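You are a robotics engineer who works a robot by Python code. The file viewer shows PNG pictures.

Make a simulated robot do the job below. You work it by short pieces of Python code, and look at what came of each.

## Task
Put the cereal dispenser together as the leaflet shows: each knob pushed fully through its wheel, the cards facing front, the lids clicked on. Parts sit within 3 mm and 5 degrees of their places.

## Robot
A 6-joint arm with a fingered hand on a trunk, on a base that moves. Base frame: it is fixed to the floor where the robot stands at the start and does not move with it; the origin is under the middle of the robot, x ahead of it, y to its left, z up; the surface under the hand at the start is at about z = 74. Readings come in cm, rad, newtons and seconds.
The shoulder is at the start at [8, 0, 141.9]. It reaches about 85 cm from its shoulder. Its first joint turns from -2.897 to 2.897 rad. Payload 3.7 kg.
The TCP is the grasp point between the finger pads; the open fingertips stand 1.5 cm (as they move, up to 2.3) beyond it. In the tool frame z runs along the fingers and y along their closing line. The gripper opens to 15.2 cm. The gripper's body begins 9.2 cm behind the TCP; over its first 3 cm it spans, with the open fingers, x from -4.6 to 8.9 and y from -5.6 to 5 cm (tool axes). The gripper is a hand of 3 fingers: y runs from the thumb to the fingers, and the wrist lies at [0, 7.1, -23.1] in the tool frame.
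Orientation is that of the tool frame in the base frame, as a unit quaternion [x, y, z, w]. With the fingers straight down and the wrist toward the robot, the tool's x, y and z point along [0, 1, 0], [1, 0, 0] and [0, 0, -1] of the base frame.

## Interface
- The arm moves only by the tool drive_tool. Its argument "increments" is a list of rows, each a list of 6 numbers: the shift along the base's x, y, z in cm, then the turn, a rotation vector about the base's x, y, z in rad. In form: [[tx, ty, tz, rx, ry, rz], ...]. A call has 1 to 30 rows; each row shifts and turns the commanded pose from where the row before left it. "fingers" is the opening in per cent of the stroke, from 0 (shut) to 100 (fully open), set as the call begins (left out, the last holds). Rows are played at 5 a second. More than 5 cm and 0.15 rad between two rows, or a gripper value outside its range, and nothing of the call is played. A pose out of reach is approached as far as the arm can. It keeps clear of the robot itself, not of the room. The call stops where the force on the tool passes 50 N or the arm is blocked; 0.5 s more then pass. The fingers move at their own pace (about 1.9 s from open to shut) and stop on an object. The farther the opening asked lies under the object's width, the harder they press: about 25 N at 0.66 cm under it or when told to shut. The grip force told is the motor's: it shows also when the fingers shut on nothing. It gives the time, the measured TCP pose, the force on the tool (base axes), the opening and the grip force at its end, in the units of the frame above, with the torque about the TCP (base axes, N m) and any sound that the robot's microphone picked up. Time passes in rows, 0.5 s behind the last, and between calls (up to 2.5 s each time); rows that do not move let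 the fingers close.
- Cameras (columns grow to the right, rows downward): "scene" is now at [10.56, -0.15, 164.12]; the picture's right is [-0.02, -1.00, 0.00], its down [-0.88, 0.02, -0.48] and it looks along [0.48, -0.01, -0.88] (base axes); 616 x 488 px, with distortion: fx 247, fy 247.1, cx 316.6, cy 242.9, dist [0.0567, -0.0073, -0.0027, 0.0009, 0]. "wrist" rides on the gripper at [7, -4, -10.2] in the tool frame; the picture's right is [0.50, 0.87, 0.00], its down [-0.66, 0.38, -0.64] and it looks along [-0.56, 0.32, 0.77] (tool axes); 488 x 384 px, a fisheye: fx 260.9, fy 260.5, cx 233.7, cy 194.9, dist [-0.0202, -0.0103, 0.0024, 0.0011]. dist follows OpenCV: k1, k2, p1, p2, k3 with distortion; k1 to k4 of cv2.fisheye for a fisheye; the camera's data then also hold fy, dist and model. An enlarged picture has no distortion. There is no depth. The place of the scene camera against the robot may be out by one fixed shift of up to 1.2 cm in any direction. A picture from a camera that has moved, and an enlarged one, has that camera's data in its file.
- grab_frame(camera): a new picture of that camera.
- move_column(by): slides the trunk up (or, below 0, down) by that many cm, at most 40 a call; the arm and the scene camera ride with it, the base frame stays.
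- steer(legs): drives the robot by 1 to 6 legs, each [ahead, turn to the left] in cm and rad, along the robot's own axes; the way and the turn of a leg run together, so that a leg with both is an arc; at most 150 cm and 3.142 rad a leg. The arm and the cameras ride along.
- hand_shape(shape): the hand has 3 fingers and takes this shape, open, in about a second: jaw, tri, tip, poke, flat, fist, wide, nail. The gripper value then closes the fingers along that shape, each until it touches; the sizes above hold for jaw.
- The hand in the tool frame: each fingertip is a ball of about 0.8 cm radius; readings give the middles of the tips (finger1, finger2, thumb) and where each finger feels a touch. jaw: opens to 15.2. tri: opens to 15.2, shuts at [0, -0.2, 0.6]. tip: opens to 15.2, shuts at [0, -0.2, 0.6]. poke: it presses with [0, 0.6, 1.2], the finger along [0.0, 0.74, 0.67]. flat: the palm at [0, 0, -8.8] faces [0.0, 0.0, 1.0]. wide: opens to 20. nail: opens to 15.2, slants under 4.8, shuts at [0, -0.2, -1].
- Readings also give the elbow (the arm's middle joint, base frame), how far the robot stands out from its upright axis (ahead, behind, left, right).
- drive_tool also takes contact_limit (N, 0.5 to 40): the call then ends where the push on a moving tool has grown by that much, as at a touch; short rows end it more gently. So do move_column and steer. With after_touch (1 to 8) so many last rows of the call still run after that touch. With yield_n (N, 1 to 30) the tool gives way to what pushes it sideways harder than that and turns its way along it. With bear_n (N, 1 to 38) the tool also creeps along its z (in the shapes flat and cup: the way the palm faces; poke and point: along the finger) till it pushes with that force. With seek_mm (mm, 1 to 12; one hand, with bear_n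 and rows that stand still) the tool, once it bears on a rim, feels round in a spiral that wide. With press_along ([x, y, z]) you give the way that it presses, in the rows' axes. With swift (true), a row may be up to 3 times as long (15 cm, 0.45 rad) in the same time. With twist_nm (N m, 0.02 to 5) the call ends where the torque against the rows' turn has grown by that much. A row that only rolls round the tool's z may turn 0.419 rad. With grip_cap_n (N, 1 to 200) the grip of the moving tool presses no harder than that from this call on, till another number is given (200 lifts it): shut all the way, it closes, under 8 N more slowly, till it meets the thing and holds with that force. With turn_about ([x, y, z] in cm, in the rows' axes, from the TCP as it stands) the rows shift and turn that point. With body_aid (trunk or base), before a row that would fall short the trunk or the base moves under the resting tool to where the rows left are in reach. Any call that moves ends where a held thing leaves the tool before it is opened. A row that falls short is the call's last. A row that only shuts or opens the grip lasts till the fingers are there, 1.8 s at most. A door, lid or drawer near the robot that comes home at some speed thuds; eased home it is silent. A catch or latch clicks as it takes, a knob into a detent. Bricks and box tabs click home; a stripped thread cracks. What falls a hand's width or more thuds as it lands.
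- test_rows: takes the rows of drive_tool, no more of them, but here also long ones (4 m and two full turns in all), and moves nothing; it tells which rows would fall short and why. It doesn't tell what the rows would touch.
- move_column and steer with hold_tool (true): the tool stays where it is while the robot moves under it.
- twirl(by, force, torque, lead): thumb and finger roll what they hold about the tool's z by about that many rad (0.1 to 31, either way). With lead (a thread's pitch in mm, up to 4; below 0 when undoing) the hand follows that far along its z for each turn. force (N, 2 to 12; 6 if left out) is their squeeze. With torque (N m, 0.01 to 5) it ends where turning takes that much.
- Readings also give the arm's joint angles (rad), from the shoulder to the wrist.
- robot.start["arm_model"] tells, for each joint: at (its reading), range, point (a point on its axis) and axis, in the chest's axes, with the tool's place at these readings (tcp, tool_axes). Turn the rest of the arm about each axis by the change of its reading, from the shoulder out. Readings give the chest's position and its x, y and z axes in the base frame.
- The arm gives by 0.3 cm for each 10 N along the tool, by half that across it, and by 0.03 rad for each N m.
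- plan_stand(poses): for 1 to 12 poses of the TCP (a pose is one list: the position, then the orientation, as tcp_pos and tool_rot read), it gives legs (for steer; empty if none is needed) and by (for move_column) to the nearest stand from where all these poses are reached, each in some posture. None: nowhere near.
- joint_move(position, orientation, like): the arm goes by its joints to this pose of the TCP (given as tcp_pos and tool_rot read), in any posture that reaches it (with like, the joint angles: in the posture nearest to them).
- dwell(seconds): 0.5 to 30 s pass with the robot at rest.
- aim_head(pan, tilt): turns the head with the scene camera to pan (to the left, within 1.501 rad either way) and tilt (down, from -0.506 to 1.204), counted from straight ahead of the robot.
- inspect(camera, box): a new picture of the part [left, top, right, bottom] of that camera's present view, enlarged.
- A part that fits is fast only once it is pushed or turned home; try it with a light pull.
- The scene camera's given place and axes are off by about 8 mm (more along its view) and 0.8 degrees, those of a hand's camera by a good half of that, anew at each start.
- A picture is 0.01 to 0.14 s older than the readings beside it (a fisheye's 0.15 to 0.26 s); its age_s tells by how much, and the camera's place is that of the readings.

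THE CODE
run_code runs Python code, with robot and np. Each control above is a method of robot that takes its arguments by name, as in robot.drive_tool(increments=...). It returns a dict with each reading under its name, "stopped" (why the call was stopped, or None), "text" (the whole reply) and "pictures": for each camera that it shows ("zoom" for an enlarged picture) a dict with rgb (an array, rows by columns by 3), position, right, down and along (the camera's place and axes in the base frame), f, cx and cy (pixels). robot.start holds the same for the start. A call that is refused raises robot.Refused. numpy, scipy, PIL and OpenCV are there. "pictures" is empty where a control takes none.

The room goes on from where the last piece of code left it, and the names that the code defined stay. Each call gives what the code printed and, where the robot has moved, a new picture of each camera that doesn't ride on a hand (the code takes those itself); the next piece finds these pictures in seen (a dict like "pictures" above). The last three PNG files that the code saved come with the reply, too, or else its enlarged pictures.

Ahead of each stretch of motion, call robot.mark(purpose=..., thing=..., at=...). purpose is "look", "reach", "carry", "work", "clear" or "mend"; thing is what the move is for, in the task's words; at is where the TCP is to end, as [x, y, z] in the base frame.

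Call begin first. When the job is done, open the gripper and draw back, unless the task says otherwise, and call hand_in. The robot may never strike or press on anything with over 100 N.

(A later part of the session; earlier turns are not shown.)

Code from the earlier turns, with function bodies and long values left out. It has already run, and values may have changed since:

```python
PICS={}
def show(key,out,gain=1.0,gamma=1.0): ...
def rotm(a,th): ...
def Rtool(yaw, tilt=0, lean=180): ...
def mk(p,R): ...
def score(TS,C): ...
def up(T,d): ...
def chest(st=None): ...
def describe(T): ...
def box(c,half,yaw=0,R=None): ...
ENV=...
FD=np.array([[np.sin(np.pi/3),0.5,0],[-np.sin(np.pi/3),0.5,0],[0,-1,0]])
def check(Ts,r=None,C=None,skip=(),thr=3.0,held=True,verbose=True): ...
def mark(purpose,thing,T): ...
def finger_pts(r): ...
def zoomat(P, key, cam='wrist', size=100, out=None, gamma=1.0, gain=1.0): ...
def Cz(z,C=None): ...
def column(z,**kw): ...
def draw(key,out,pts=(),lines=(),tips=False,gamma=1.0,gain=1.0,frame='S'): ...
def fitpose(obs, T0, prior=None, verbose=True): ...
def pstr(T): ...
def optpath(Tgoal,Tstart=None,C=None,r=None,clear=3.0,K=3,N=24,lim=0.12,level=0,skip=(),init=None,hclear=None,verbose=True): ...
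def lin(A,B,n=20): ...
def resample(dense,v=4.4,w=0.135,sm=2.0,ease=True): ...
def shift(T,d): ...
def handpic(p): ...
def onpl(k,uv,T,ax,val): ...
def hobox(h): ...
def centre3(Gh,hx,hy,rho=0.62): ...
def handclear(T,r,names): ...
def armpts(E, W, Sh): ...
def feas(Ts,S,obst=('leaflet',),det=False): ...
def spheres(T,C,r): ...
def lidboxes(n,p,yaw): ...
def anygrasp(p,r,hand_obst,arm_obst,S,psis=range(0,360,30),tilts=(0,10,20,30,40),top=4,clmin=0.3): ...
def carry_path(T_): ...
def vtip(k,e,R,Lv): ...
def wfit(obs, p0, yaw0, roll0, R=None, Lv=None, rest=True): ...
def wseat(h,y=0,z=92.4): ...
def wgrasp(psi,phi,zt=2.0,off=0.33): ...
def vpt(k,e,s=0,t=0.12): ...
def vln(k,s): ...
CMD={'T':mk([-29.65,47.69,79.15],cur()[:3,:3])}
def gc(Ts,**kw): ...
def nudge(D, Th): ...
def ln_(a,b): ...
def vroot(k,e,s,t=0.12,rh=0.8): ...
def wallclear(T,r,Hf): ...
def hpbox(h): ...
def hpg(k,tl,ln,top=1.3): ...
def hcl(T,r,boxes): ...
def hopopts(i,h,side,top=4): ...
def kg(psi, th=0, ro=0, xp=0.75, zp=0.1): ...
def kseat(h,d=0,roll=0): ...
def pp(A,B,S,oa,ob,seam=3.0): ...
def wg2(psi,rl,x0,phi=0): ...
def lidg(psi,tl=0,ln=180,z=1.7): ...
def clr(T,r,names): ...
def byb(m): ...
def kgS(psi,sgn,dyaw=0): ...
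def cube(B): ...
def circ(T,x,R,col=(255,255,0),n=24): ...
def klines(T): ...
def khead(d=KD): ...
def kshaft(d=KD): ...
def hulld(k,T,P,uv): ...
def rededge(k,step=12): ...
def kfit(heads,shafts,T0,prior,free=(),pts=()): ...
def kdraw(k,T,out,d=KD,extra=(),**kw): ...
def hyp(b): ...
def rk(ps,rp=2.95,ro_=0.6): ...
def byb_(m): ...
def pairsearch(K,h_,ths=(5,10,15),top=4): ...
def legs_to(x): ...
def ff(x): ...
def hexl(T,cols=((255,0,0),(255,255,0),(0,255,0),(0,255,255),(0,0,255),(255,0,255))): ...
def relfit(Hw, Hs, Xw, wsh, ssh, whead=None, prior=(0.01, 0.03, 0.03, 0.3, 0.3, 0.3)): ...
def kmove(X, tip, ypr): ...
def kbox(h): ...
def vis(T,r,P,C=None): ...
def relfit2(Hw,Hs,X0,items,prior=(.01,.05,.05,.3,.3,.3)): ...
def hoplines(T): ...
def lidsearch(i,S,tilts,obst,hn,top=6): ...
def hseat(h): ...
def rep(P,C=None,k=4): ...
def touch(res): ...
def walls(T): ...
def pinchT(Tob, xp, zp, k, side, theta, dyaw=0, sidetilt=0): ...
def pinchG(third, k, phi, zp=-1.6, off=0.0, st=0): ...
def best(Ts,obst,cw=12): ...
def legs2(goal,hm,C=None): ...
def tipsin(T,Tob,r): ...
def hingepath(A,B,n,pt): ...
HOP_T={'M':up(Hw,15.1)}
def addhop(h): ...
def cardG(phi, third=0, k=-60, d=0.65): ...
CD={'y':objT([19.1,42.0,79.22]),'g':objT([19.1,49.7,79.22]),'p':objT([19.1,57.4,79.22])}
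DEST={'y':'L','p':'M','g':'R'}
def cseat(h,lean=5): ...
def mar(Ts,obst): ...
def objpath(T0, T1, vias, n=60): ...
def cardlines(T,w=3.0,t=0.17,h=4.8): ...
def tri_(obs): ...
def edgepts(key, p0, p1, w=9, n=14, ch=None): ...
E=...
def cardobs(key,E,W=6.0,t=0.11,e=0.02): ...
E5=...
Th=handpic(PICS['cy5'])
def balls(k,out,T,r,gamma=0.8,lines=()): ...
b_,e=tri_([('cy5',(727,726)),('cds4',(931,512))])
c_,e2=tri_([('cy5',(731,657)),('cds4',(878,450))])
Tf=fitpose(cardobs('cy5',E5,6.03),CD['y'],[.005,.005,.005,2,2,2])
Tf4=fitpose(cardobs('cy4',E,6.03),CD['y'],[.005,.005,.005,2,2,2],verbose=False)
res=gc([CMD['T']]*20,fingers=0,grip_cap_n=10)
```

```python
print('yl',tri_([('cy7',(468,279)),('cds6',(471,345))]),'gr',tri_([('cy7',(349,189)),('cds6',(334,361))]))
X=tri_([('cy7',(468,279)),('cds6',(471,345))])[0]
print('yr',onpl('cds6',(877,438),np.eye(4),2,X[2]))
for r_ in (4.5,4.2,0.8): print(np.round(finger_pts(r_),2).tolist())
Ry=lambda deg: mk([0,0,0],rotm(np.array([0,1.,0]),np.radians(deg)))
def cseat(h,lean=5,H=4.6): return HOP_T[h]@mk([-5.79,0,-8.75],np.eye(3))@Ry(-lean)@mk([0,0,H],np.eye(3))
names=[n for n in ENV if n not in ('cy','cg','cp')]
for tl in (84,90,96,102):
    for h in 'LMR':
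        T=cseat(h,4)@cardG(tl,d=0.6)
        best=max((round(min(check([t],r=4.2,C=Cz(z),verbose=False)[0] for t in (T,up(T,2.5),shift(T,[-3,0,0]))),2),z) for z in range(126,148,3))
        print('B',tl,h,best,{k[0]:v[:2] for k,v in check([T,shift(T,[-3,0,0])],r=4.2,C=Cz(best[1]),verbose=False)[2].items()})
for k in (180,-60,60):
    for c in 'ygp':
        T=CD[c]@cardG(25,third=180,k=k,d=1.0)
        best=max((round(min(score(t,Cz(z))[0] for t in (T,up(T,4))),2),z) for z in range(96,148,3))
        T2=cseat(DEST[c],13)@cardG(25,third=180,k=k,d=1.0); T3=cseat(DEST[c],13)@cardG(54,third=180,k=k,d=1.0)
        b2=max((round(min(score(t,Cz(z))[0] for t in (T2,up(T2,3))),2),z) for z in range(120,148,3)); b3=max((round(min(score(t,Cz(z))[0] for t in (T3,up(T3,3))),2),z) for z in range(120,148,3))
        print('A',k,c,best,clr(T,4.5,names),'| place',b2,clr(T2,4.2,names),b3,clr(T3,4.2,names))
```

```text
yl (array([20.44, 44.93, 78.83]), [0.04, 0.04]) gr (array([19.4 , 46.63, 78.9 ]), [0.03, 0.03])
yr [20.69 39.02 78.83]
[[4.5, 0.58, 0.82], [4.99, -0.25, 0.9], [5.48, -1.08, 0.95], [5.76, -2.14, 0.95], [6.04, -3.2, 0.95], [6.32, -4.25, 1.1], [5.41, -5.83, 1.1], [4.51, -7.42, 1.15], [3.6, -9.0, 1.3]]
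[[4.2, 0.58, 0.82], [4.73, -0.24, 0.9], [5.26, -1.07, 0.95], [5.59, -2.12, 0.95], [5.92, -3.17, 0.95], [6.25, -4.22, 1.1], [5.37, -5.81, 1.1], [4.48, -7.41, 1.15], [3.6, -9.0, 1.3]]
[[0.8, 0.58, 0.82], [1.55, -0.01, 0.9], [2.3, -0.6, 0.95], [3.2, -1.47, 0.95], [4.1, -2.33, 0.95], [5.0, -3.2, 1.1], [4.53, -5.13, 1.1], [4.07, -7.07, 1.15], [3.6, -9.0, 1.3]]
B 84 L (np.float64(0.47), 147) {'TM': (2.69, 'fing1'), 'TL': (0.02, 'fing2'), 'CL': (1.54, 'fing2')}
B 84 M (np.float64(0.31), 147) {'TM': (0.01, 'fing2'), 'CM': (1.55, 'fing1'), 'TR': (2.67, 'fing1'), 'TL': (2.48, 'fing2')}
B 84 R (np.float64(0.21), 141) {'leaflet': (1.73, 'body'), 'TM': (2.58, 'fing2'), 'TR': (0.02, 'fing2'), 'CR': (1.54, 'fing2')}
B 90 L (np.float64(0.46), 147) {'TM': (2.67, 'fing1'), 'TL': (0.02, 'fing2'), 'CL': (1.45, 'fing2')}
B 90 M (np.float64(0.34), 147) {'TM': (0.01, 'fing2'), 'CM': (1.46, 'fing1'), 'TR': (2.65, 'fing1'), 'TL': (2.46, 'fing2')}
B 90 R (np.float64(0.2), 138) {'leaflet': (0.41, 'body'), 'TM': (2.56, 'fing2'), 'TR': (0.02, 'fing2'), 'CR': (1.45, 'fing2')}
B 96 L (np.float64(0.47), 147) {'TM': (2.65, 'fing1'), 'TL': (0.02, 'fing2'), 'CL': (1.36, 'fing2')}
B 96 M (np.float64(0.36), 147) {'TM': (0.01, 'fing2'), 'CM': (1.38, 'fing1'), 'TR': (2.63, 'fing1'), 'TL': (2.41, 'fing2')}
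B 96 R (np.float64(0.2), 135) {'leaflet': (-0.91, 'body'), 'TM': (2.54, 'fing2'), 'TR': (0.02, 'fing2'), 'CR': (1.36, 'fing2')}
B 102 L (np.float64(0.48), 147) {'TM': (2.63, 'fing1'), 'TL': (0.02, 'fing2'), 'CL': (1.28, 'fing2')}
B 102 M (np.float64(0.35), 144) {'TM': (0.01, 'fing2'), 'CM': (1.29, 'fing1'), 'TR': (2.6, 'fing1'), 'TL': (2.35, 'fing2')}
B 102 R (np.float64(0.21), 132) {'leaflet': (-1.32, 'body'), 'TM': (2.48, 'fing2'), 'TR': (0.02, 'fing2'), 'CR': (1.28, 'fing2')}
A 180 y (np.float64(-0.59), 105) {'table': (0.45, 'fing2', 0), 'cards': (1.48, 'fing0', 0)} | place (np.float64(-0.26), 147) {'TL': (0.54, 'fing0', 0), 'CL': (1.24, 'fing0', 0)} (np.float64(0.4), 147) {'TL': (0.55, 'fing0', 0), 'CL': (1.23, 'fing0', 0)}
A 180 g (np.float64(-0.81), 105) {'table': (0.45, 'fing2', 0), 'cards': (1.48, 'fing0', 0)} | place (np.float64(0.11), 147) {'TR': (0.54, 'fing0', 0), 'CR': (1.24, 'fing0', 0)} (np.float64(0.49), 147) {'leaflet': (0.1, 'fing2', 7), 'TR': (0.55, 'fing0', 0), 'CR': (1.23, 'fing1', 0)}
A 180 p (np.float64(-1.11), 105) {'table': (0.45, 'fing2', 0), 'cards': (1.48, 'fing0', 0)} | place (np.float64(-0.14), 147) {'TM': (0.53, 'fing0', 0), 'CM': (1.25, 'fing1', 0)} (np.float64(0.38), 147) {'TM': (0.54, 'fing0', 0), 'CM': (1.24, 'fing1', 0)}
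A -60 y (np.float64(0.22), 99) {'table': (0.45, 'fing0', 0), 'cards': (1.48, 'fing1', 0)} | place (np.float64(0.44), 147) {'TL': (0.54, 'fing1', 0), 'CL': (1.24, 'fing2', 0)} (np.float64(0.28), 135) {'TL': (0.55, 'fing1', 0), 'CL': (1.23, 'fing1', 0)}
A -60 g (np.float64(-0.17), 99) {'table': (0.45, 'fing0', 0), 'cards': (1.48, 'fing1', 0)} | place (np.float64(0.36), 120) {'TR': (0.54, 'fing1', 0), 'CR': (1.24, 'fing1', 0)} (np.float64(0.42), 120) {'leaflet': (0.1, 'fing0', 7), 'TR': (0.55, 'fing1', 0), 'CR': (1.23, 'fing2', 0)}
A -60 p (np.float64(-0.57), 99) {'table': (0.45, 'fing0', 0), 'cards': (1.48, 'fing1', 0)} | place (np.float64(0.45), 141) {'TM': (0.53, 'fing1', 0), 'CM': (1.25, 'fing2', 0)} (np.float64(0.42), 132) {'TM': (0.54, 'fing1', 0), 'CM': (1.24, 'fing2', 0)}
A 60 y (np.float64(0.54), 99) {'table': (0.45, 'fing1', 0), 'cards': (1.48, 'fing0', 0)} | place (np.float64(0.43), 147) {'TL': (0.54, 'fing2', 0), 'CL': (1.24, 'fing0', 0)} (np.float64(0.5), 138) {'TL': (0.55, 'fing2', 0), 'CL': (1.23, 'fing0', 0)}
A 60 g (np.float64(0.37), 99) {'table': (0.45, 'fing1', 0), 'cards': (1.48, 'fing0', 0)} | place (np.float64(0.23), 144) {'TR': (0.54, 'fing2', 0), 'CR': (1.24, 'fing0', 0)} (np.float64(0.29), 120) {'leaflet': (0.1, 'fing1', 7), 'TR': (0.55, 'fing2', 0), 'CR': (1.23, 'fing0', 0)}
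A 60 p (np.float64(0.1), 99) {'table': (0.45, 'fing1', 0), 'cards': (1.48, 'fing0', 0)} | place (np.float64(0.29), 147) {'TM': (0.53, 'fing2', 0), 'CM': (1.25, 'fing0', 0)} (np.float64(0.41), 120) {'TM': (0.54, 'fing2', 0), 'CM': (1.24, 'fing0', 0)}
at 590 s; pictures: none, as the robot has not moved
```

```python
Rx=lambda deg: mk([0,0,0],rotm(np.array([1.,0,0]),np.radians(deg)))
def faceG(k,beta=0,d=0.7,y=0.0):
    # card frame; single finger in front (-x), the pair behind; beta>0 leans the hand to the right (-y)
    R=rotm(np.array([1.,0,0]),np.radians(beta))@Rtool(180+k,0,180)
    return mk(np.array([0.28,y,-d])-0.6*R[:,2],R)
def rackpose(c,lean): return mk(CD[c][:3,3]-[0,0,4.6],np.eye(3))@Ry(-lean)@mk([0,0,4.6],np.eye(3))
def slotpose(h,lean,depth,H=4.6): return HOP_T[h]@mk([-5.79,0,-7.3],np.eye(3))@Ry(-lean)@mk([0,0,H-depth],np.eye(3))
for c in 'ygp': CD[c][0,3]=19.05
for k in (60,-60,180):
  for beta in (-20,0,15,30):
    G=faceG(k,beta); s=f'k={k} beta={beta} pick:'
    for c in 'ygp':
        for ln in (0,12):
            T=rackpose(c,ln)@G
            best=max((round(float(min(score(t,Cz(z))[0] for t in (T,up(T,3)))),2),z) for z in range(90,130,3)); s+=f' {c}{ln}{best}'
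    s+='\n      place:'
    for h in 'LMR':
        T=slotpose(h,25,0.9)@G
        best=max((round(float(min(score(t,Cz(z))[0] for t in (T,up(T,3)))),2),z) for z in range(120,148,3)); s+=f' {h}{best}'
    s+=str([(ln,round(float(handclear(slotpose('R',ln,0.9)@G,1.2,['TR','leaflet'])),2)) for ln in (20,25,30)])
    print(s)
```

```text
k=60 beta=-20 pick: y0(-0.87, 105) y12(-0.32, 105) g0(-1.11, 105) g12(-0.57, 102) p0(-1.42, 105) p12(-0.9, 102)
      place: L(0.4, 147) M(0.34, 147) R(0.37, 147)[(20, -1.15), (25, -0.75), (30, -0.38)]
k=60 beta=0 pick: y0(-0.71, 105) y12(-0.15, 102) g0(-0.86, 105) g12(-0.31, 102) p0(-1.09, 105) p12(-0.55, 102)
      place: L(0.27, 147) M(0.19, 147) R(0.19, 144)[(20, -0.78), (25, -0.19), (30, 0.32)]
k=60 beta=15 pick: y0(-0.66, 102) y12(-0.15, 102) g0(-0.74, 102) g12(-0.23, 99) p0(-0.9, 102) p12(-0.41, 102)
      place: L(0.2, 147) M(0.11, 147) R(0.0, 126)[(20, -1.01), (25, -0.75), (30, -0.21)]
k=60 beta=30 pick: y0(-0.66, 99) y12(-0.22, 96) g0(-0.68, 99) g12(-0.24, 96) p0(-0.79, 99) p12(-0.36, 96)
      place: L(0.11, 147) M(0.01, 144) R(-0.57, 120)[(20, -1.41), (25, -1.04), (30, -0.65)]
k=-60 beta=-20 pick: y0(-1.25, 102) y12(-0.8, 99) g0(-1.59, 102) g12(-1.16, 99) p0(-1.99, 102) p12(-1.58, 99)
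      place: L(0.56, 147) M(0.67, 147) R(0.48, 147)[(20, -1.15), (25, -0.75), (30, -0.38)]
k=-60 beta=0 pick: y0(-0.98, 105) y12(-0.44, 102) g0(-1.25, 105) g12(-0.73, 102) p0(-1.59, 105) p12(-1.1, 102)
      place: L(0.48, 147) M(0.44, 147) R(0.28, 120)[(20, -0.78), (25, -0.19), (30, 0.32)]
k=-60 beta=15 pick: y0(-0.81, 105) y12(-0.25, 105) g0(-1.02, 105) g12(-0.47, 102) p0(-1.31, 105) p12(-0.78, 102)
      place: L(0.53, 147) M(0.38, 138) R(0.29, 123)[(20, -1.01), (25, -0.75), (30, -0.21)]
k=-60 beta=30 pick: y0(-0.71, 105) y12(-0.15, 102) g0(-0.85, 105) g12(-0.3, 102) p0(-1.07, 105) p12(-0.54, 102)
      place: L(0.47, 147) M(0.35, 138) R(0.27, 120)[(20, -1.41), (25, -1.04), (30, -0.65)]
k=180 beta=-20 pick: y0(-2.05, 102) y12(-1.52, 105) g0(-2.3, 102) g12(-1.79, 105) p0(-2.62, 102) p12(-2.12, 102)
      place: L(-0.41, 147) M(-0.23, 147) R(0.02, 147)[(20, -1.15), (25, -0.75), (30, -0.38)]
k=180 beta=0 pick: y0(-1.86, 105) y12(-1.28, 105) g0(-2.04, 105) g12(-1.48, 105) p0(-2.29, 105) p12(-1.74, 105)
      place: L(-0.47, 147) M(-0.29, 147) R(0.05, 147)[(20, -0.78), (25, -0.19), (30, 0.32)]
k=180 beta=15 pick: y0(-1.76, 102) y12(-1.2, 105) g0(-1.89, 105) g12(-1.33, 105) p0(-2.09, 105) p12(-1.54, 105)
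      place: L(-0.47, 147) M(-0.27, 147) R(-0.11, 129)[(20, -1.01), (25, -0.75), (30, -0.21)]
k=180 beta=30 pick: y0(-1.72, 102) y12(-1.2, 102) g0(-1.79, 102) g12(-1.27, 102) p0(-1.93, 99) p12(-1.43, 102)
      place: L(-0.44, 147) M(-0.12, 147) R(-0.61, 129)[(20, -1.41), (25, -1.04), (30, -0.65)]
at 590 s; pictures: none, as the robot has not moved
```

```python
R0=2.9; CH=4.6
def pairT(P,tilt,beta=0,r=R0):
    # hand pose with the middle of the two rear tips at P
    R=rotm(np.array([0,1.,0]),-np.radians(tilt))@rotm(np.array([1.,0,0]),np.radians(beta))@Rtool(240,0,180)
    return mk(np.array(P,float)+R@(FD[1]*r/2-[0,0,0.6]),R)
def faceG2(d=0.65,r=2.7,beta=0,rel=0): return pairT([0.8,0,-d],rel,beta,r)
print(tipsin(faceG2(),np.eye(4),2.7))
ENV['cards']=box([19.1,49.75,74.3],[2.2,11.75,0.25])
for c in 'ygp': ENV['k'+c]=box([19.05,CD[c][1,3],75.2],[0.52,3.35,0.65]); ENV.pop('c'+c,None)
CD['y'][1,3]=41.97
for beta in (0,10):
  for c,ad in (('y',21.7),('g',20.55),('p',20.25)):
    b=CD[c][1,3]
    for t1,t2 in ((28,22),(33,25),(38,28)):
        Td=pairT([ad,b,78.35],t1,beta); Tg=pairT([19.05,b,78.5],t2,beta); Tl=shift(Tg,[-1.2,0,3.2])
        o=[(round(float(min(score(t,Cz(z))[0] for t in (up(Td,2.5),Td,Tg,Tl))),2),z) for z in range(93,120,3)]
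        print(beta,c,t1,t2,sorted(o,reverse=True)[:3],max([z for m,z in o if m>0.08],default=None),clr(Td,R0,list(ENV)))
  for h in 'LMR':
    T=slotpose(h,22,0.9)@faceG2(beta=beta)
    print('place',beta,h,[(z,round(float(min(score(t,Cz(z))[0] for t in (T,up(T,3),shift(T,[-3.5,0,0])))),2)) for z in range(117,148,5)],clr(T,2.7,list(ENV)))
```

```text
[array([ 0.8 , -2.34, -0.65]), array([-3.25,  0.  , -0.65]), array([ 0.8 ,  2.34, -0.65])]
0 y 28 22 [(0.31, 99), (0.3, 96), (0.29, 102)] 111 {'table': (1.43, 'fing1', 0), 'cards': (0.96, 'fing1', 0), 'ky': (0.01, 'fing1', 0)}
0 y 33 25 [(0.47, 96), (0.46, 99), (0.45, 93)] 114 {'table': (1.1, 'fing1', 0), 'cards': (0.63, 'fing1', 0), 'ky': (-0.31, 'fing1', 0)}
0 y 38 28 [(0.58, 96), (0.57, 99), (0.56, 93)] 117 {'table': (0.79, 'fing1', 0), 'cards': (0.32, 'fing1', 0), 'ky': (-0.55, 'fing1', 0)}
0 g 28 22 [(0.21, 99), (0.2, 102), (0.2, 96)] 108 {'table': (1.43, 'fing1', 0), 'cards': (0.97, 'fing1', 0), 'kg': (1.07, 'fing1', 0)}
0 g 33 25 [(0.3, 99), (0.3, 96), (0.29, 102)] 111 {'table': (1.1, 'fing1', 0), 'cards': (0.63, 'fing1', 0), 'kg': (0.83, 'fing1', 0)}
0 g 38 28 [(0.4, 99), (0.4, 96), (0.39, 93)] 114 {'table': (0.79, 'fing1', 0), 'cards': (0.32, 'fing1', 0), 'kg': (0.6, 'fing1', 0)}
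0 p 28 22 [(-0.13, 99), (-0.13, 96), (-0.14, 102)] None {'table': (1.43, 'fing1', 0), 'cards': (1.02, 'fing1', 0), 'kp': (1.36, 'fing1', 0)}
0 p 33 25 [(0.04, 99), (0.03, 96), (0.02, 102)] None {'table': (1.1, 'fing1', 0), 'cards': (0.66, 'fing1', 0), 'kp': (1.12, 'fing1', 0)}
0 p 38 28 [(0.13, 96), (0.12, 99), (0.11, 102)] 102 {'table': (0.79, 'fing1', 0), 'cards': (0.32, 'fing1', 0), 'kp': (0.9, 'fing1', 0)}
place 0 L [(117, -0.18), (122, -0.16), (127, -0.11), (132, -0.05), (137, 0.03), (142, 0.13), (147, 0.23)] {'TM': (1.48, 'fing0', 5), 'TL': (-0.09, 'fing2', 2)}
place 0 M [(117, -0.17), (122, -0.15), (127, -0.12), (132, -0.07), (137, -0.02), (142, 0.06), (147, 0.14)] {'TM': (-0.09, 'fing2', 2), 'TR': (1.46, 'fing0', 5), 'TL': (1.29, 'fing2', 5)}
place 0 R [(117, -0.15), (122, -0.12), (127, -0.09), (132, -0.04), (137, 0.02), (142, 0.1), (147, 0.14)] {'TM': (1.37, 'fing2', 5), 'TR': (-0.09, 'fing2', 2)}
10 y 28 22 [(0.29, 99), (0.29, 96), (0.27, 93)] 111 {'table': (1.43, 'fing1', 0), 'cards': (0.96, 'fing1', 0), 'ky': (0.01, 'fing1', 0)}
10 y 33 25 [(0.44, 96), (0.43, 93), (0.42, 99)] 114 {'table': (1.1, 'fing1', 0), 'cards': (0.63, 'fing1', 0), 'ky': (-0.31, 'fing1', 0)}
10 y 38 28 [(0.56, 96), (0.55, 93), (0.54, 99)] 114 {'table': (0.79, 'fing1', 0), 'cards': (0.32, 'fing1', 0), 'ky': (-0.55, 'fing1', 0)}
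10 g 28 22 [(0.25, 99), (0.25, 96), (0.24, 93)] 111 {'table': (1.43, 'fing1', 0), 'cards': (0.97, 'fing1', 0), 'kg': (1.07, 'fing1', 0)}
10 g 33 25 [(0.35, 96), (0.34, 99), (0.34, 93)] 114 {'table': (1.1, 'fing1', 0), 'cards': (0.63, 'fing1', 0), 'kg': (0.83, 'fing1', 0)}
10 g 38 28 [(0.44, 96), (0.43, 99), (0.43, 93)] 114 {'table': (0.79, 'fing1', 0), 'cards': (0.32, 'fing1', 0), 'kg': (0.6, 'fing1', 0)}
10 p 28 22 [(0.04, 99), (0.04, 96), (0.03, 93)] None {'table': (1.43, 'fing1', 0), 'cards': (1.02, 'fing1', 0), 'kp': (1.36, 'fing1', 0)}
10 p 33 25 [(0.13, 99), (0.13, 96), (0.12, 93)] 102 {'table': (1.1, 'fing1', 0), 'cards': (0.66, 'fing1', 0), 'kp': (1.12, 'fing1', 0)}
10 p 38 28 [(0.22, 96), (0.21, 99), (0.21, 93)] 108 {'table': (0.79, 'fing1', 0), 'cards': (0.32, 'fing1', 0), 'kp': (0.9, 'fing1', 0)}
place 10 L [(117, -0.07), (122, -0.07), (127, -0.04), (132, -0.01), (137, 0.04), (142, 0.1), (147, 0.17)] {'TM': (0.61, 'fing0', 5), 'TL': (-0.33, 'fing0', 2)}
place 10 M [(117, -0.12), (122, -0.12), (127, -0.1), (132, -0.08), (137, -0.04), (142, 0.01), (147, 0.08)] {'TM': (-0.31, 'fing0', 2), 'TR': (0.57, 'fing0', 5)}
place 10 R [(117, -0.14), (122, -0.13), (127, -0.1), (132, -0.06), (137, 0.0), (142, -0.15), (147, -0.32)] {'TR': (-0.33, 'fing0', 2)}
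at 590 s; pictures: none, as the robot has not moved
```

```python
for uv in [(262,342),(1008,588),(998,678),(253,437),(279,359),(990,592),(981,658),(273,428)]: print(uv,onpl('holM',uv,HOP_T['M'],2,-7.3))
print('bottom',onpl('holM',(185,498),HOP_T['M'],0,-6.25),onpl('holM',(921,740),HOP_T['M'],0,-6.25))
ENV['cy']=box([19.7,41.97,76.7],[0.17,3.0,2.3],R=rotm(np.array([0,1.,0]),np.radians(18)))
for c in 'gp': ENV['c'+c]=box(CD[c][:3,3]-[0,0,2.3],[0.3,3.0,2.3])
Td=pairT([21.75,41.97,78.4],27,0,3.0)
ZP={'y':108.0,'g':106.0,'p':99.0}
dz=chest()[2,3]-ZP['y']
Tgoal=up(Td,3.2+dz)
Ta=shift(CMD['T'],[-0.8,0,2.0])
P=optpath(Tgoal,Tstart=Ta,r=3.0,clear=1.5,K=3)
Ts=resample(lin(CMD['T'],Ta,6)+P[1:],v=4.0,w=0.13,sm=1.5)
check(Ts,r=3.0)
for T in Ts: print(describe(T),round(score(T,chest())[0],2))
check([up(Tgoal,-d) for d in np.linspace(0,dz,5)],r=3.0,C=[Cz(chest()[2,3]-d) for d in np.linspace(0,dz,5)])
check([Td],r=3.0,C=Cz(ZP['y']))
```

```text
(262, 342) [-5.63  3.42 -7.3 ]
(1008, 588) [-5.68 -3.23 -7.3 ]
(998, 678) [-6.62 -3.23 -7.3 ]
(253, 437) [-6.64  3.37 -7.3 ]
(279, 359) [-5.75  3.25 -7.3 ]
(990, 592) [-5.78 -3.08 -7.3 ]
(981, 658) [-6.47 -3.07 -7.3 ]
(273, 428) [-6.48  3.21 -7.3 ]
bottom [-6.25  3.15 -9.39] [-6.25 -3.57 -9.4 ]
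n=13 min margin 0.23 at 12 q=[ 0.235  1.095  0.     0.795  0.555 -1.04   2.022] maxjump 0.17 end q=[ 0.235  1.095  0.     0.795  0.555 -1.04   2.022] clear: {'cy': (2.01, 'fing2', 0), 'cg': (1.66, 'fing2', 0)}
p=[17.8  42.   82.46] psi=-61.0 tilt=83.9 lean=180 0.6
p=[18.32 41.97 83.14] psi=-67.2 tilt=79.4 lean=178 0.64
p=[18.94 41.96 83.6 ] psi=-73.6 tilt=74.4 lean=176 0.65
p=[19.47 41.96 84.1 ] psi=-79.7 tilt=69.2 lean=175 0.63
p=[19.91 41.96 84.65] psi=-85.4 tilt=64.0 lean=174 0.6
p=[20.24 41.97 85.23] psi=-90.8 tilt=58.6 lean=173 0.56
p=[20.48 41.98 85.85] psi=-96.0 tilt=53.2 lean=172 0.52
p=[20.62 41.98 86.51] psi=-101.0 tilt=47.8 lean=172 0.47
p=[20.65 41.98 87.22] psi=-105.9 tilt=42.4 lean=173 0.41
p=[20.58 41.99 87.97] psi=-110.7 tilt=37.1 lean=174 0.35
p=[20.4  41.98 88.76] psi=-115.3 tilt=31.9 lean=176 0.29
p=[20.23 41.97 89.32] psi=-118.6 tilt=28.4 lean=179 0.25
p=[20.14 41.97 89.56] psi=-120.0 tilt=27.0 lean=-180 0.23
n=5 min margin 0.23 at 2 q=[ 0.235  1.095  0.     0.795  0.555 -1.04   2.022] maxjump 0.00 end q=[ 0.235  1.095  0.     0.795  0.555 -1.04   2.022] clear: {'cy': (1.77, 'fing1', 4), 'ky': (2.99, 'fing1', 4)}
n=1 min margin 0.18 at 0 q=[ 0.235  1.069  0.     0.731  0.586 -0.963  1.964] maxjump 0.00 end q=[ 0.235  1.069  0.     0.731  0.586 -0.963  1.964] clear: {'table': (1.47, 'fing1', 0), 'cards': (1.0, 'fing1', 0), 'ky': (0.14, 'fing1', 0), 'cy': (0.32, 'fing0', 0), 'cg': (1.75, 'fing2', 0)}
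at 590 s; pictures: none, as the robot has not moved
```

```python
mark('mend','yellow card (CORN FLAKES)',Td)
res=gc(Ts,r=3.0)
z0=chest()[2,3]; res=column(ZP['y']); CMD['T']=up(CMD['T'],chest()[2,3]-z0)
zoomat([20,42.5,77.5],'cy8',cam='wrist',size=200)
Ty=mk([18.87,41.97,74.5],np.eye(3))@Ry(19)@mk([0,0,4.6],np.eye(3))
draw('cy8','a.png',lines=cardlines(Ty,t=.15,h=4.6)+cardlines(CD['g'],t=.15,h=4.6),tips=True,gamma=0.7); show('cy8','b.png',gamma=0.6)
zoomat([19,44,79],'cds7',cam='scene',size=70); balls('cds7','c.png',handpic(PICS['cy8']),3.0,lines=cardlines(Ty,t=.15,h=4.6))
print(describe(handpic(PICS['cy8'])))
```

```text
t=593.6 p=[20.13 41.86 89.51] psi=-120.0 tilt=26.9 lean=180 F=[-0.2  0.4 -0.1] M=[ 0.02 -0.03  0.01] w=4.34 g=0.1 stop=None
   q [0.234, 1.101, 0.0, 0.787, 0.552, -1.038, 2.023] base [-58.1  24.1 116.1] 22.2 tips [[2.59, 1.48, 0.66], [-2.63, 1.48, 0.61], [0.02, -2.99, 0.58]] ["joints allow a turn about the tool's z of: [0.698, -0.349]", 'stops so far: 3']
   meas-cmd [-0.01 -0.11 -0.05] [-0.17  0.12  0.  ]
t=595.1 p=[20.15 41.89 81.53] psi=-120.0 tilt=27.0 lean=180 F=[ 1.3  0.5 -0.3] M=[0.01 0.   0.  ] w=4.34 g=0.0 stop=None
   q [0.234, 1.101, 0.0, 0.787, 0.55, -1.038, 2.023] base [-58.2  23.9 108. ] 22.2 tips [[2.59, 1.48, 0.66], [-2.63, 1.48, 0.61], [0.02, -2.99, 0.58]] ['stops so far: 3']
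p=[20.13 41.9  81.56] psi=-120.0 tilt=26.9 lean=180
at 595 s; pictures: scene, a.png, b.png, c.png
```

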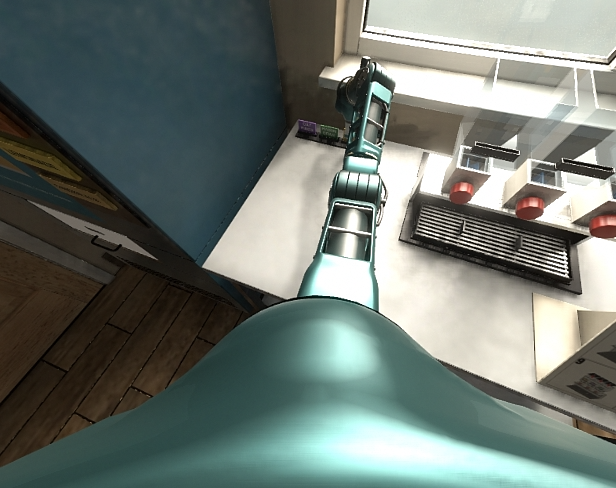

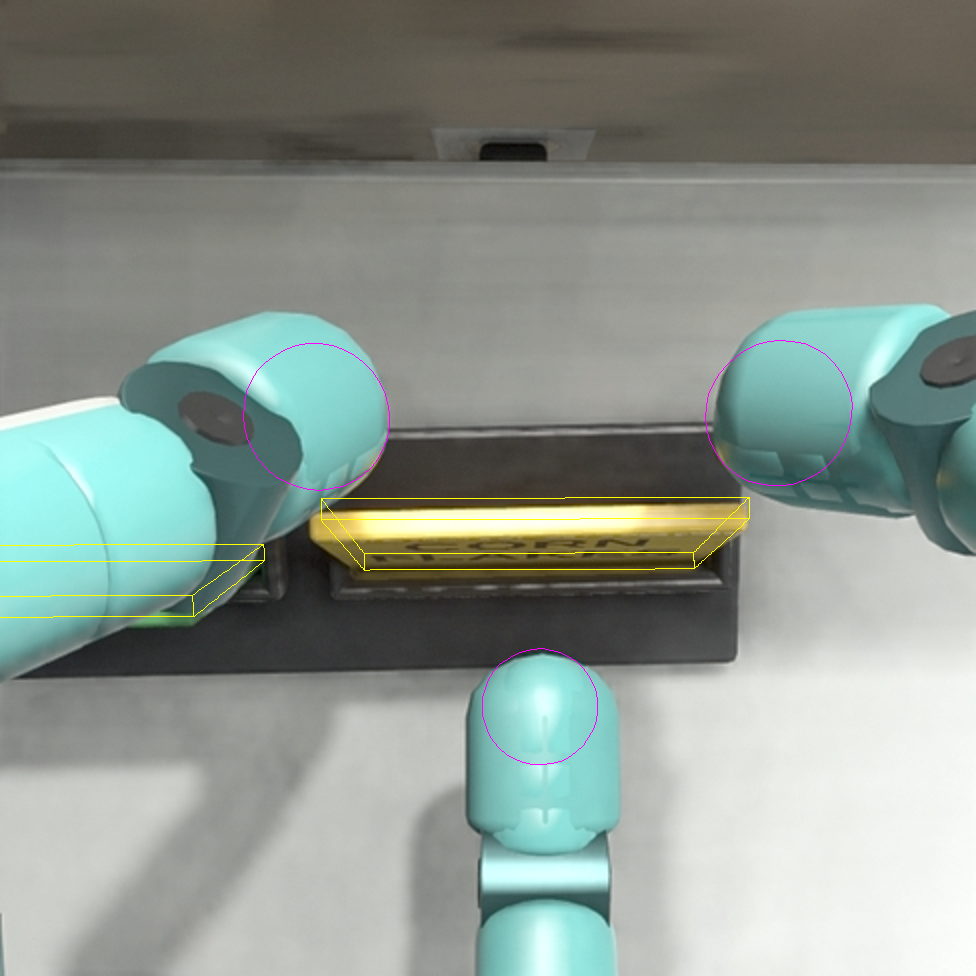

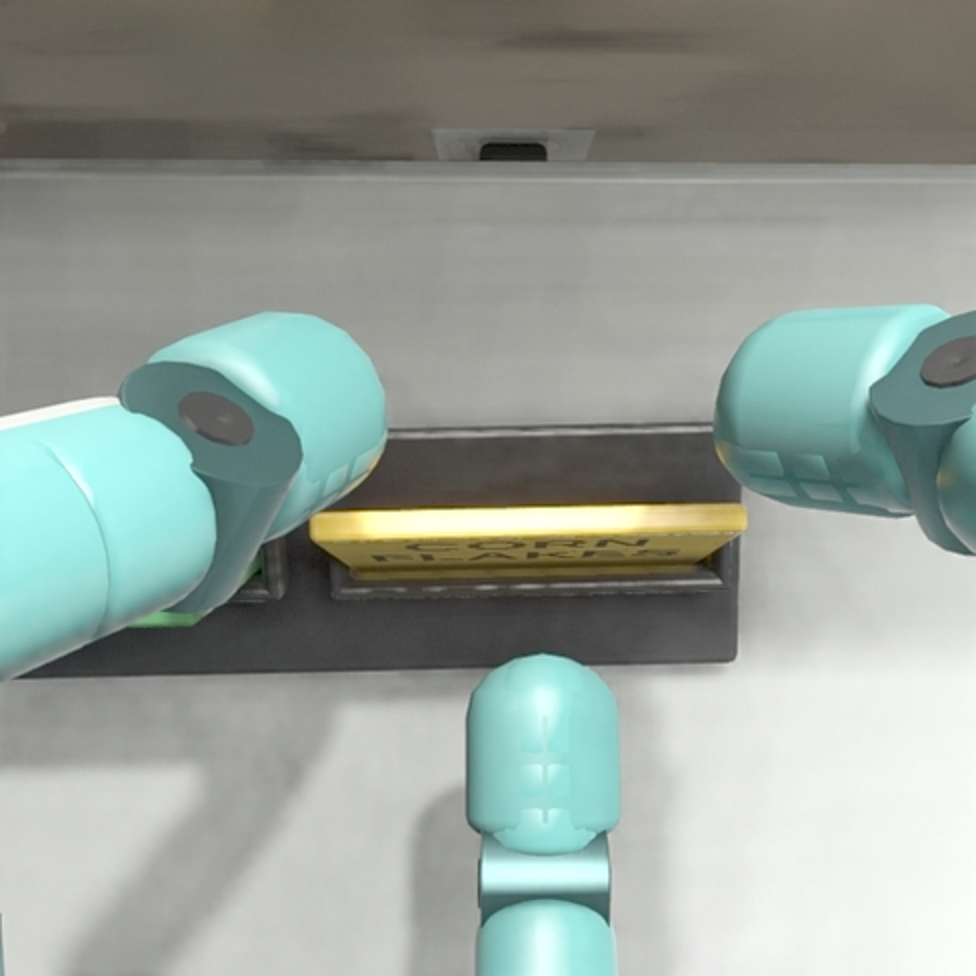

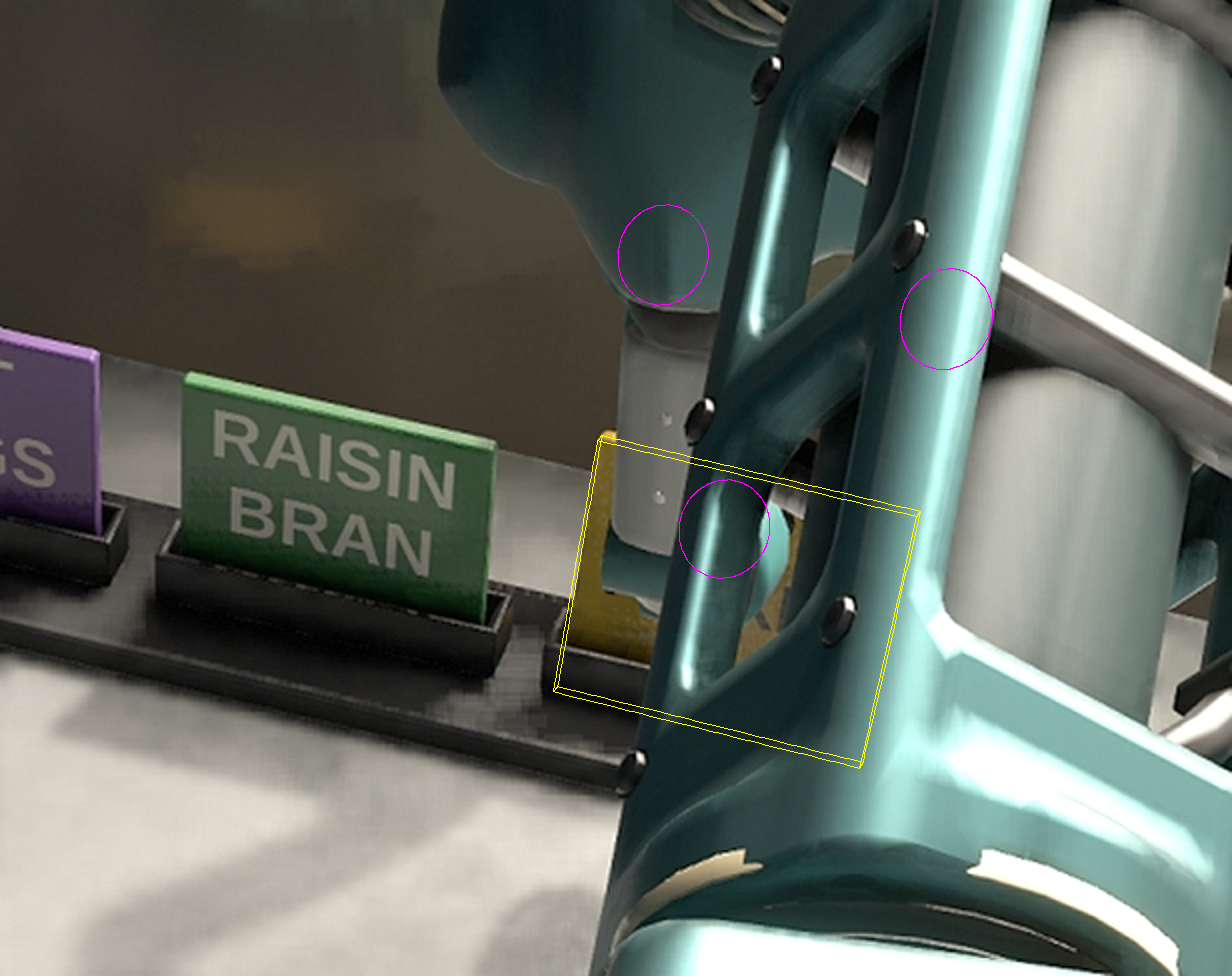

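```python
zoomat([19.3,39.8,76],'cy9',cam='wrist',size=70); show('cy9','a.png',gamma=0.45,gain=1.2)
zoomat([19.3,45.2,76],'cy10',cam='wrist',size=70); show('cy10','b.png',gamma=0.45,gain=1.2)
I4=np.eye(4)
for z in (78.8,79.1): print(z,[onpl('cy8',uv,I4,2,z) for uv in [(310,526),(747,517),(530,508),(530,535)]])
print('pocket',[onpl('cy8',uv,I4,2,75.8) for uv in [(331,597),(726,589)]],'plate',[onpl('cy8',uv,I4,2,74.5) for uv in [(737,660),(700,426),(400,428),(400,668)]],'table edge',onpl('cy8',(600,163),I4,2,74.08))
```

```text
78.8 [array([20.13, 45.15, 78.8 ]), array([20.23, 38.99, 78.8 ]), array([20.37, 42.05, 78.8 ]), array([19.99, 42.05, 78.8 ])]
79.1 [array([20.17, 45.09, 79.1 ]), array([20.27, 39.05, 79.1 ]), array([20.41, 42.05, 79.1 ]), array([20.03, 42.05, 79.1 ])]
pocket [array([18.49, 45.39, 75.8 ]), array([18.6 , 38.63, 75.8 ])] plate [array([16.99, 38.1 , 74.5 ]), array([21.29, 38.95, 74.5 ]), array([21.26, 44.26, 74.5 ]), array([16.87, 44.38, 74.5 ])] table edge [25.71 40.75 74.08]
at 595 s; pictures: a.png, b.png
```

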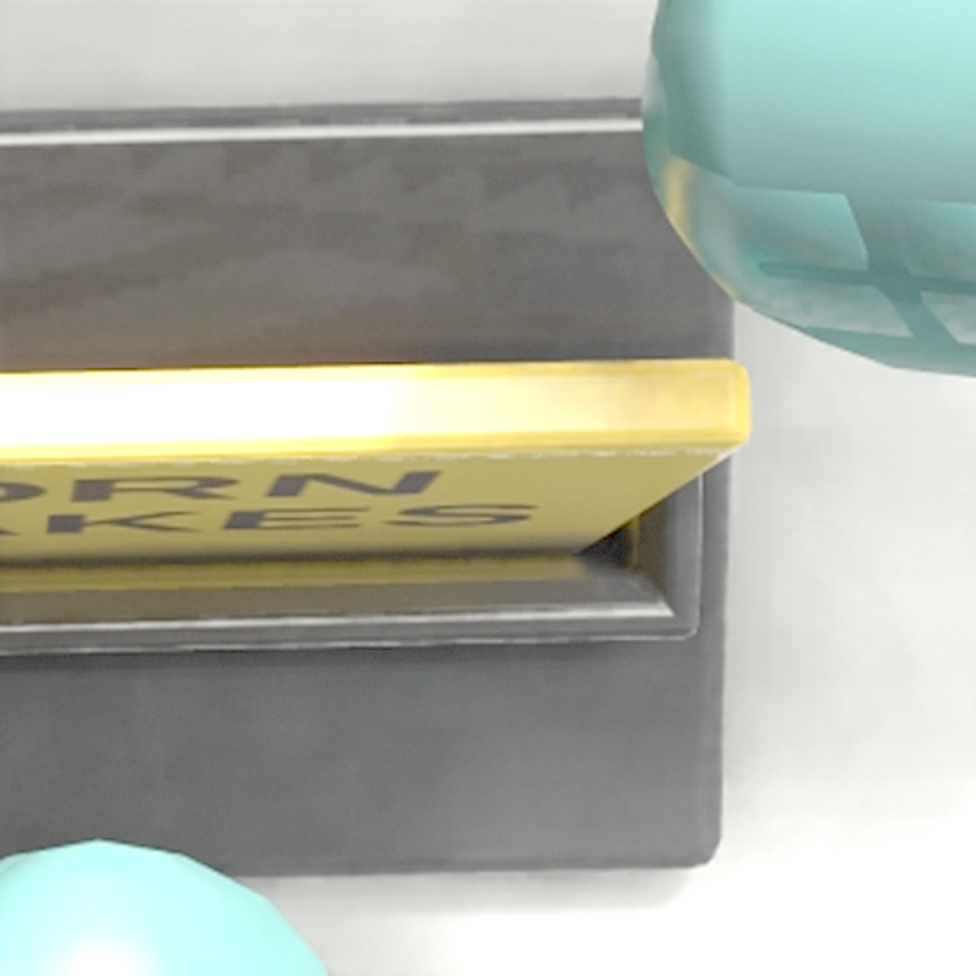

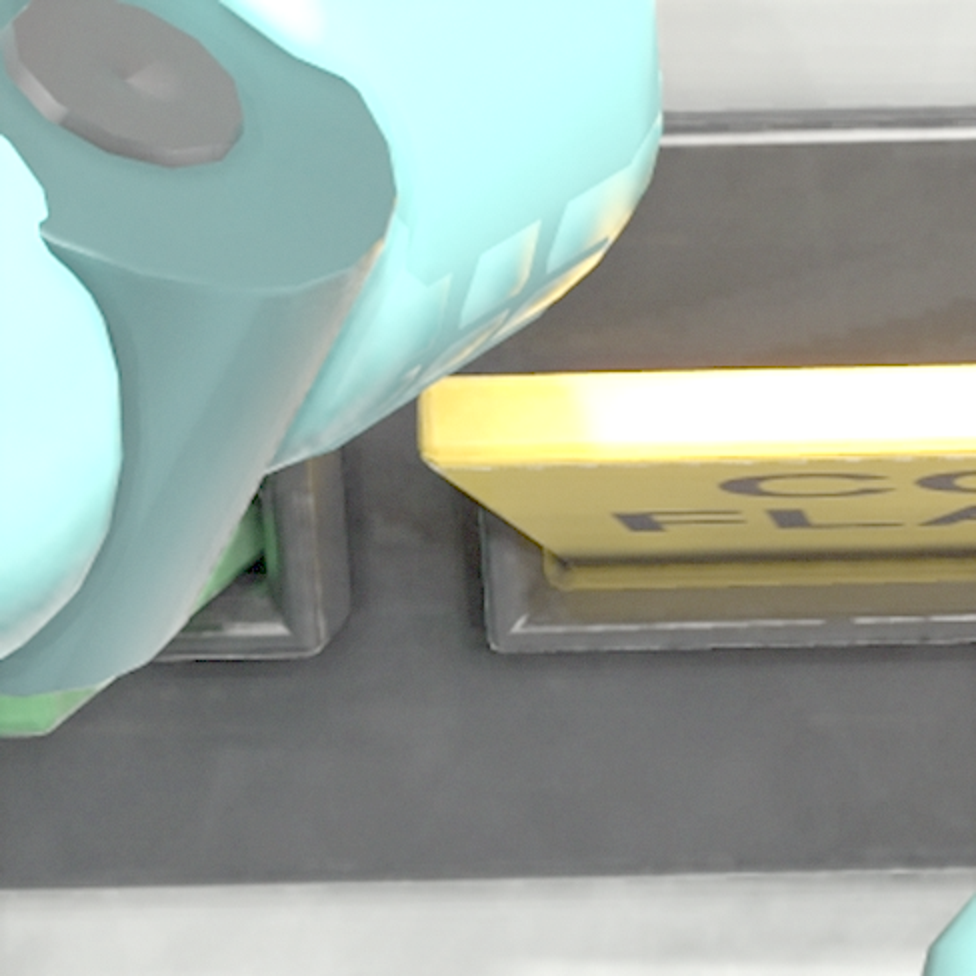

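```python
Th=handpic(PICS['cy8']); by=42.07
def dragpath(Th,b,a0,a1,t0,t1,r=3.0,beta=0,zt=78.45):
    W=[pairT([a0,b,80.2],t0,beta,r),pairT([a0,b,79.3],t0,beta,r),pairT([a0-0.05,b,zt+0.2],t0,beta,r),pairT([a0-0.35,b,zt],t0-0.7,beta,r)]
    n=max(2,int(np.ceil((a0-0.35-a1)/0.5)))
    for f in np.linspace(0,1,n+1)[1:]: W.append(pairT([a0-0.35+f*(a1-a0+0.35),b,zt+0.12*f],t0-0.7+f*(t1-t0+0.7),beta,r))
    return [nudge(w,Th) for w in W]
Ts=dragpath(Th,by,21.55,19.4,27,21)
check(Ts,r=3.0,skip=('cy',))
res=gc(Ts,hold=2,contact_limit=2.5); print(touch(res))
zoomat([18.5,42.0,78],'cy11',cam='wrist',size=200); draw('cy11','a.png',tips=True,gamma=0.7)
Th=handpic(PICS['cy11']); print(describe(Th),tipsin(Th,I4,3.0))
```

```text
n=8 min margin 0.19 at 2 q=[ 0.229  1.064  0.     0.745  0.581 -0.967  1.976] maxjump 0.03 end q=[ 0.229  1.072  0.     0.783  0.547 -1.09   2.073] clear: {'cards': (0.94, 'fing1', 3), 'ky': (0.38, 'fing1', 2), 'cg': (0.39, 'fing2', 7), 'table': (1.41, 'fing1', 3), 'kg': (2.25, 'fing2', 6)}
t=598.0 p=[17.97 42.01 78.41] psi=-119.9 tilt=21.2 lean=-180 F=[-0.2  0.2 -0.4] M=[-0.02 -0.04 -0.02] w=4.34 g=0.0 stop=None
   q [0.23, 1.068, 0.0, 0.791, 0.546, -1.094, 2.072] base [-58.2  23.9 108. ] 22.2 tips [[2.59, 1.48, 0.66], [-2.63, 1.48, 0.61], [0.02, -2.99, 0.58]] ['mean force: [-0.2, -0.2, -0.18]', "joints allow a turn about the tool's z of: [0.698, -0.349]", 'stops so far: 3']
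   meas-cmd [ 0.18 -0.13 -0.02] [-0.09 -0.18  0.1 ]
no touch
p=[17.86 42.06 78.36] psi=-119.8 tilt=21.1 lean=-179 [array([19.48, 39.47, 78.33]), array([15.27, 42.06, 76.72]), array([19.46, 44.66, 78.34])]
at 598 s; pictures: scene, a.png
```

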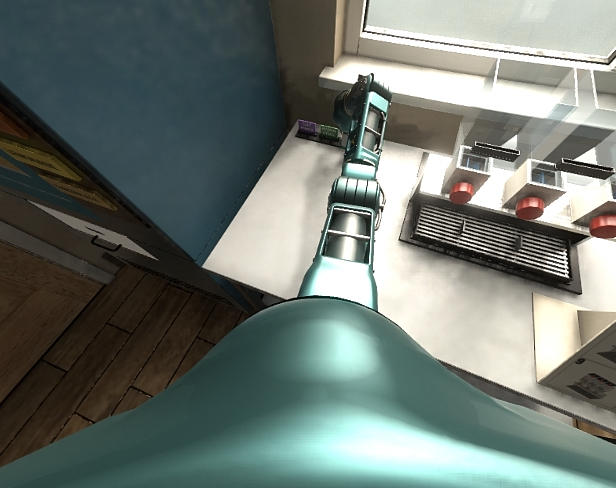

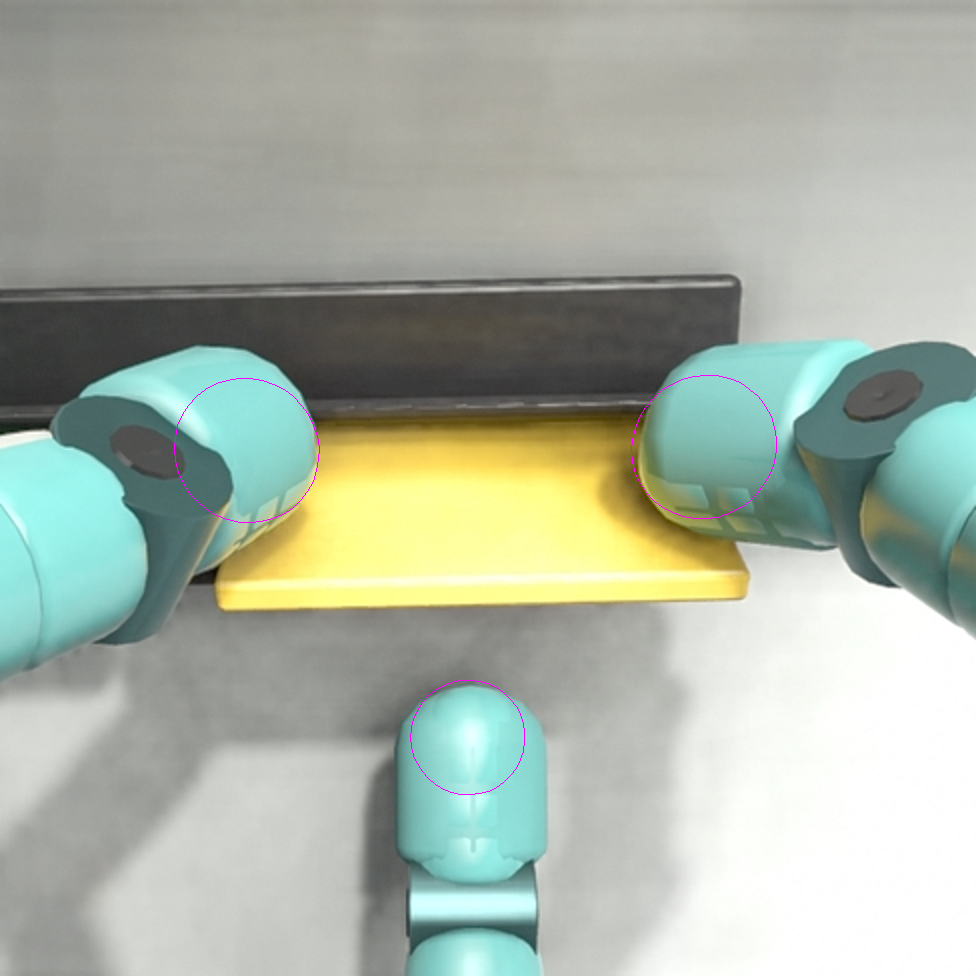

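```python
for z in (78.8,79.1): print(z,[onpl('cy11',uv,I4,2,z) for uv in [(218,594),(748,582),(480,576),(480,604)]])
res=gc([CMD['T']]*14,fingers=0,grip_cap_n=6); print(touch(res))
zoomat([18.5,42.0,78],'cy12',cam='wrist',size=200); draw('cy12','a.png',tips=True,gamma=0.7)
```

```text
78.8 [array([17.92, 45.  , 78.8 ]), array([18.07, 38.99, 78.8 ]), array([18.14, 42.03, 78.8 ]), array([17.81, 42.02, 78.8 ])]
79.1 [array([18.01, 44.93, 79.1 ]), array([18.15, 39.07, 79.1 ]), array([18.22, 42.04, 79.1 ]), array([17.9 , 42.03, 79.1 ])]
t=601.4 p=[17.98 42.03 78.39] psi=-119.9 tilt=21.2 lean=-180 F=[-0.6  0.7  0.8] M=[0. 0. 0.] w=0.0 g=3.5 stop=None
   q [0.23, 1.068, 0.0, 0.789, 0.546, -1.094, 2.072] base [-58.2  23.9 108. ] 22.2 tips [[0.74, 0.38, 0.56], [-1.08, 0.66, 0.65], [-0.04, -0.71, 0.64]] ['mean force: [0.32, 0.19, 0.24]', 'touch: [-, [-0.51, 0.36, 0.69], [-0.15, -0.38, 0.6]]', "joints allow a turn about the tool's z of: [0.698, -0.349]", 'stops so far: 3']
   meas-cmd [ 0.19 -0.11 -0.04] [-0.09 -0.18  0.1 ]
 [-, [-0.51, 0.36, 0.69], [-0.15, -0.38, 0.6]]
at 601 s; pictures: scene, a.png
```

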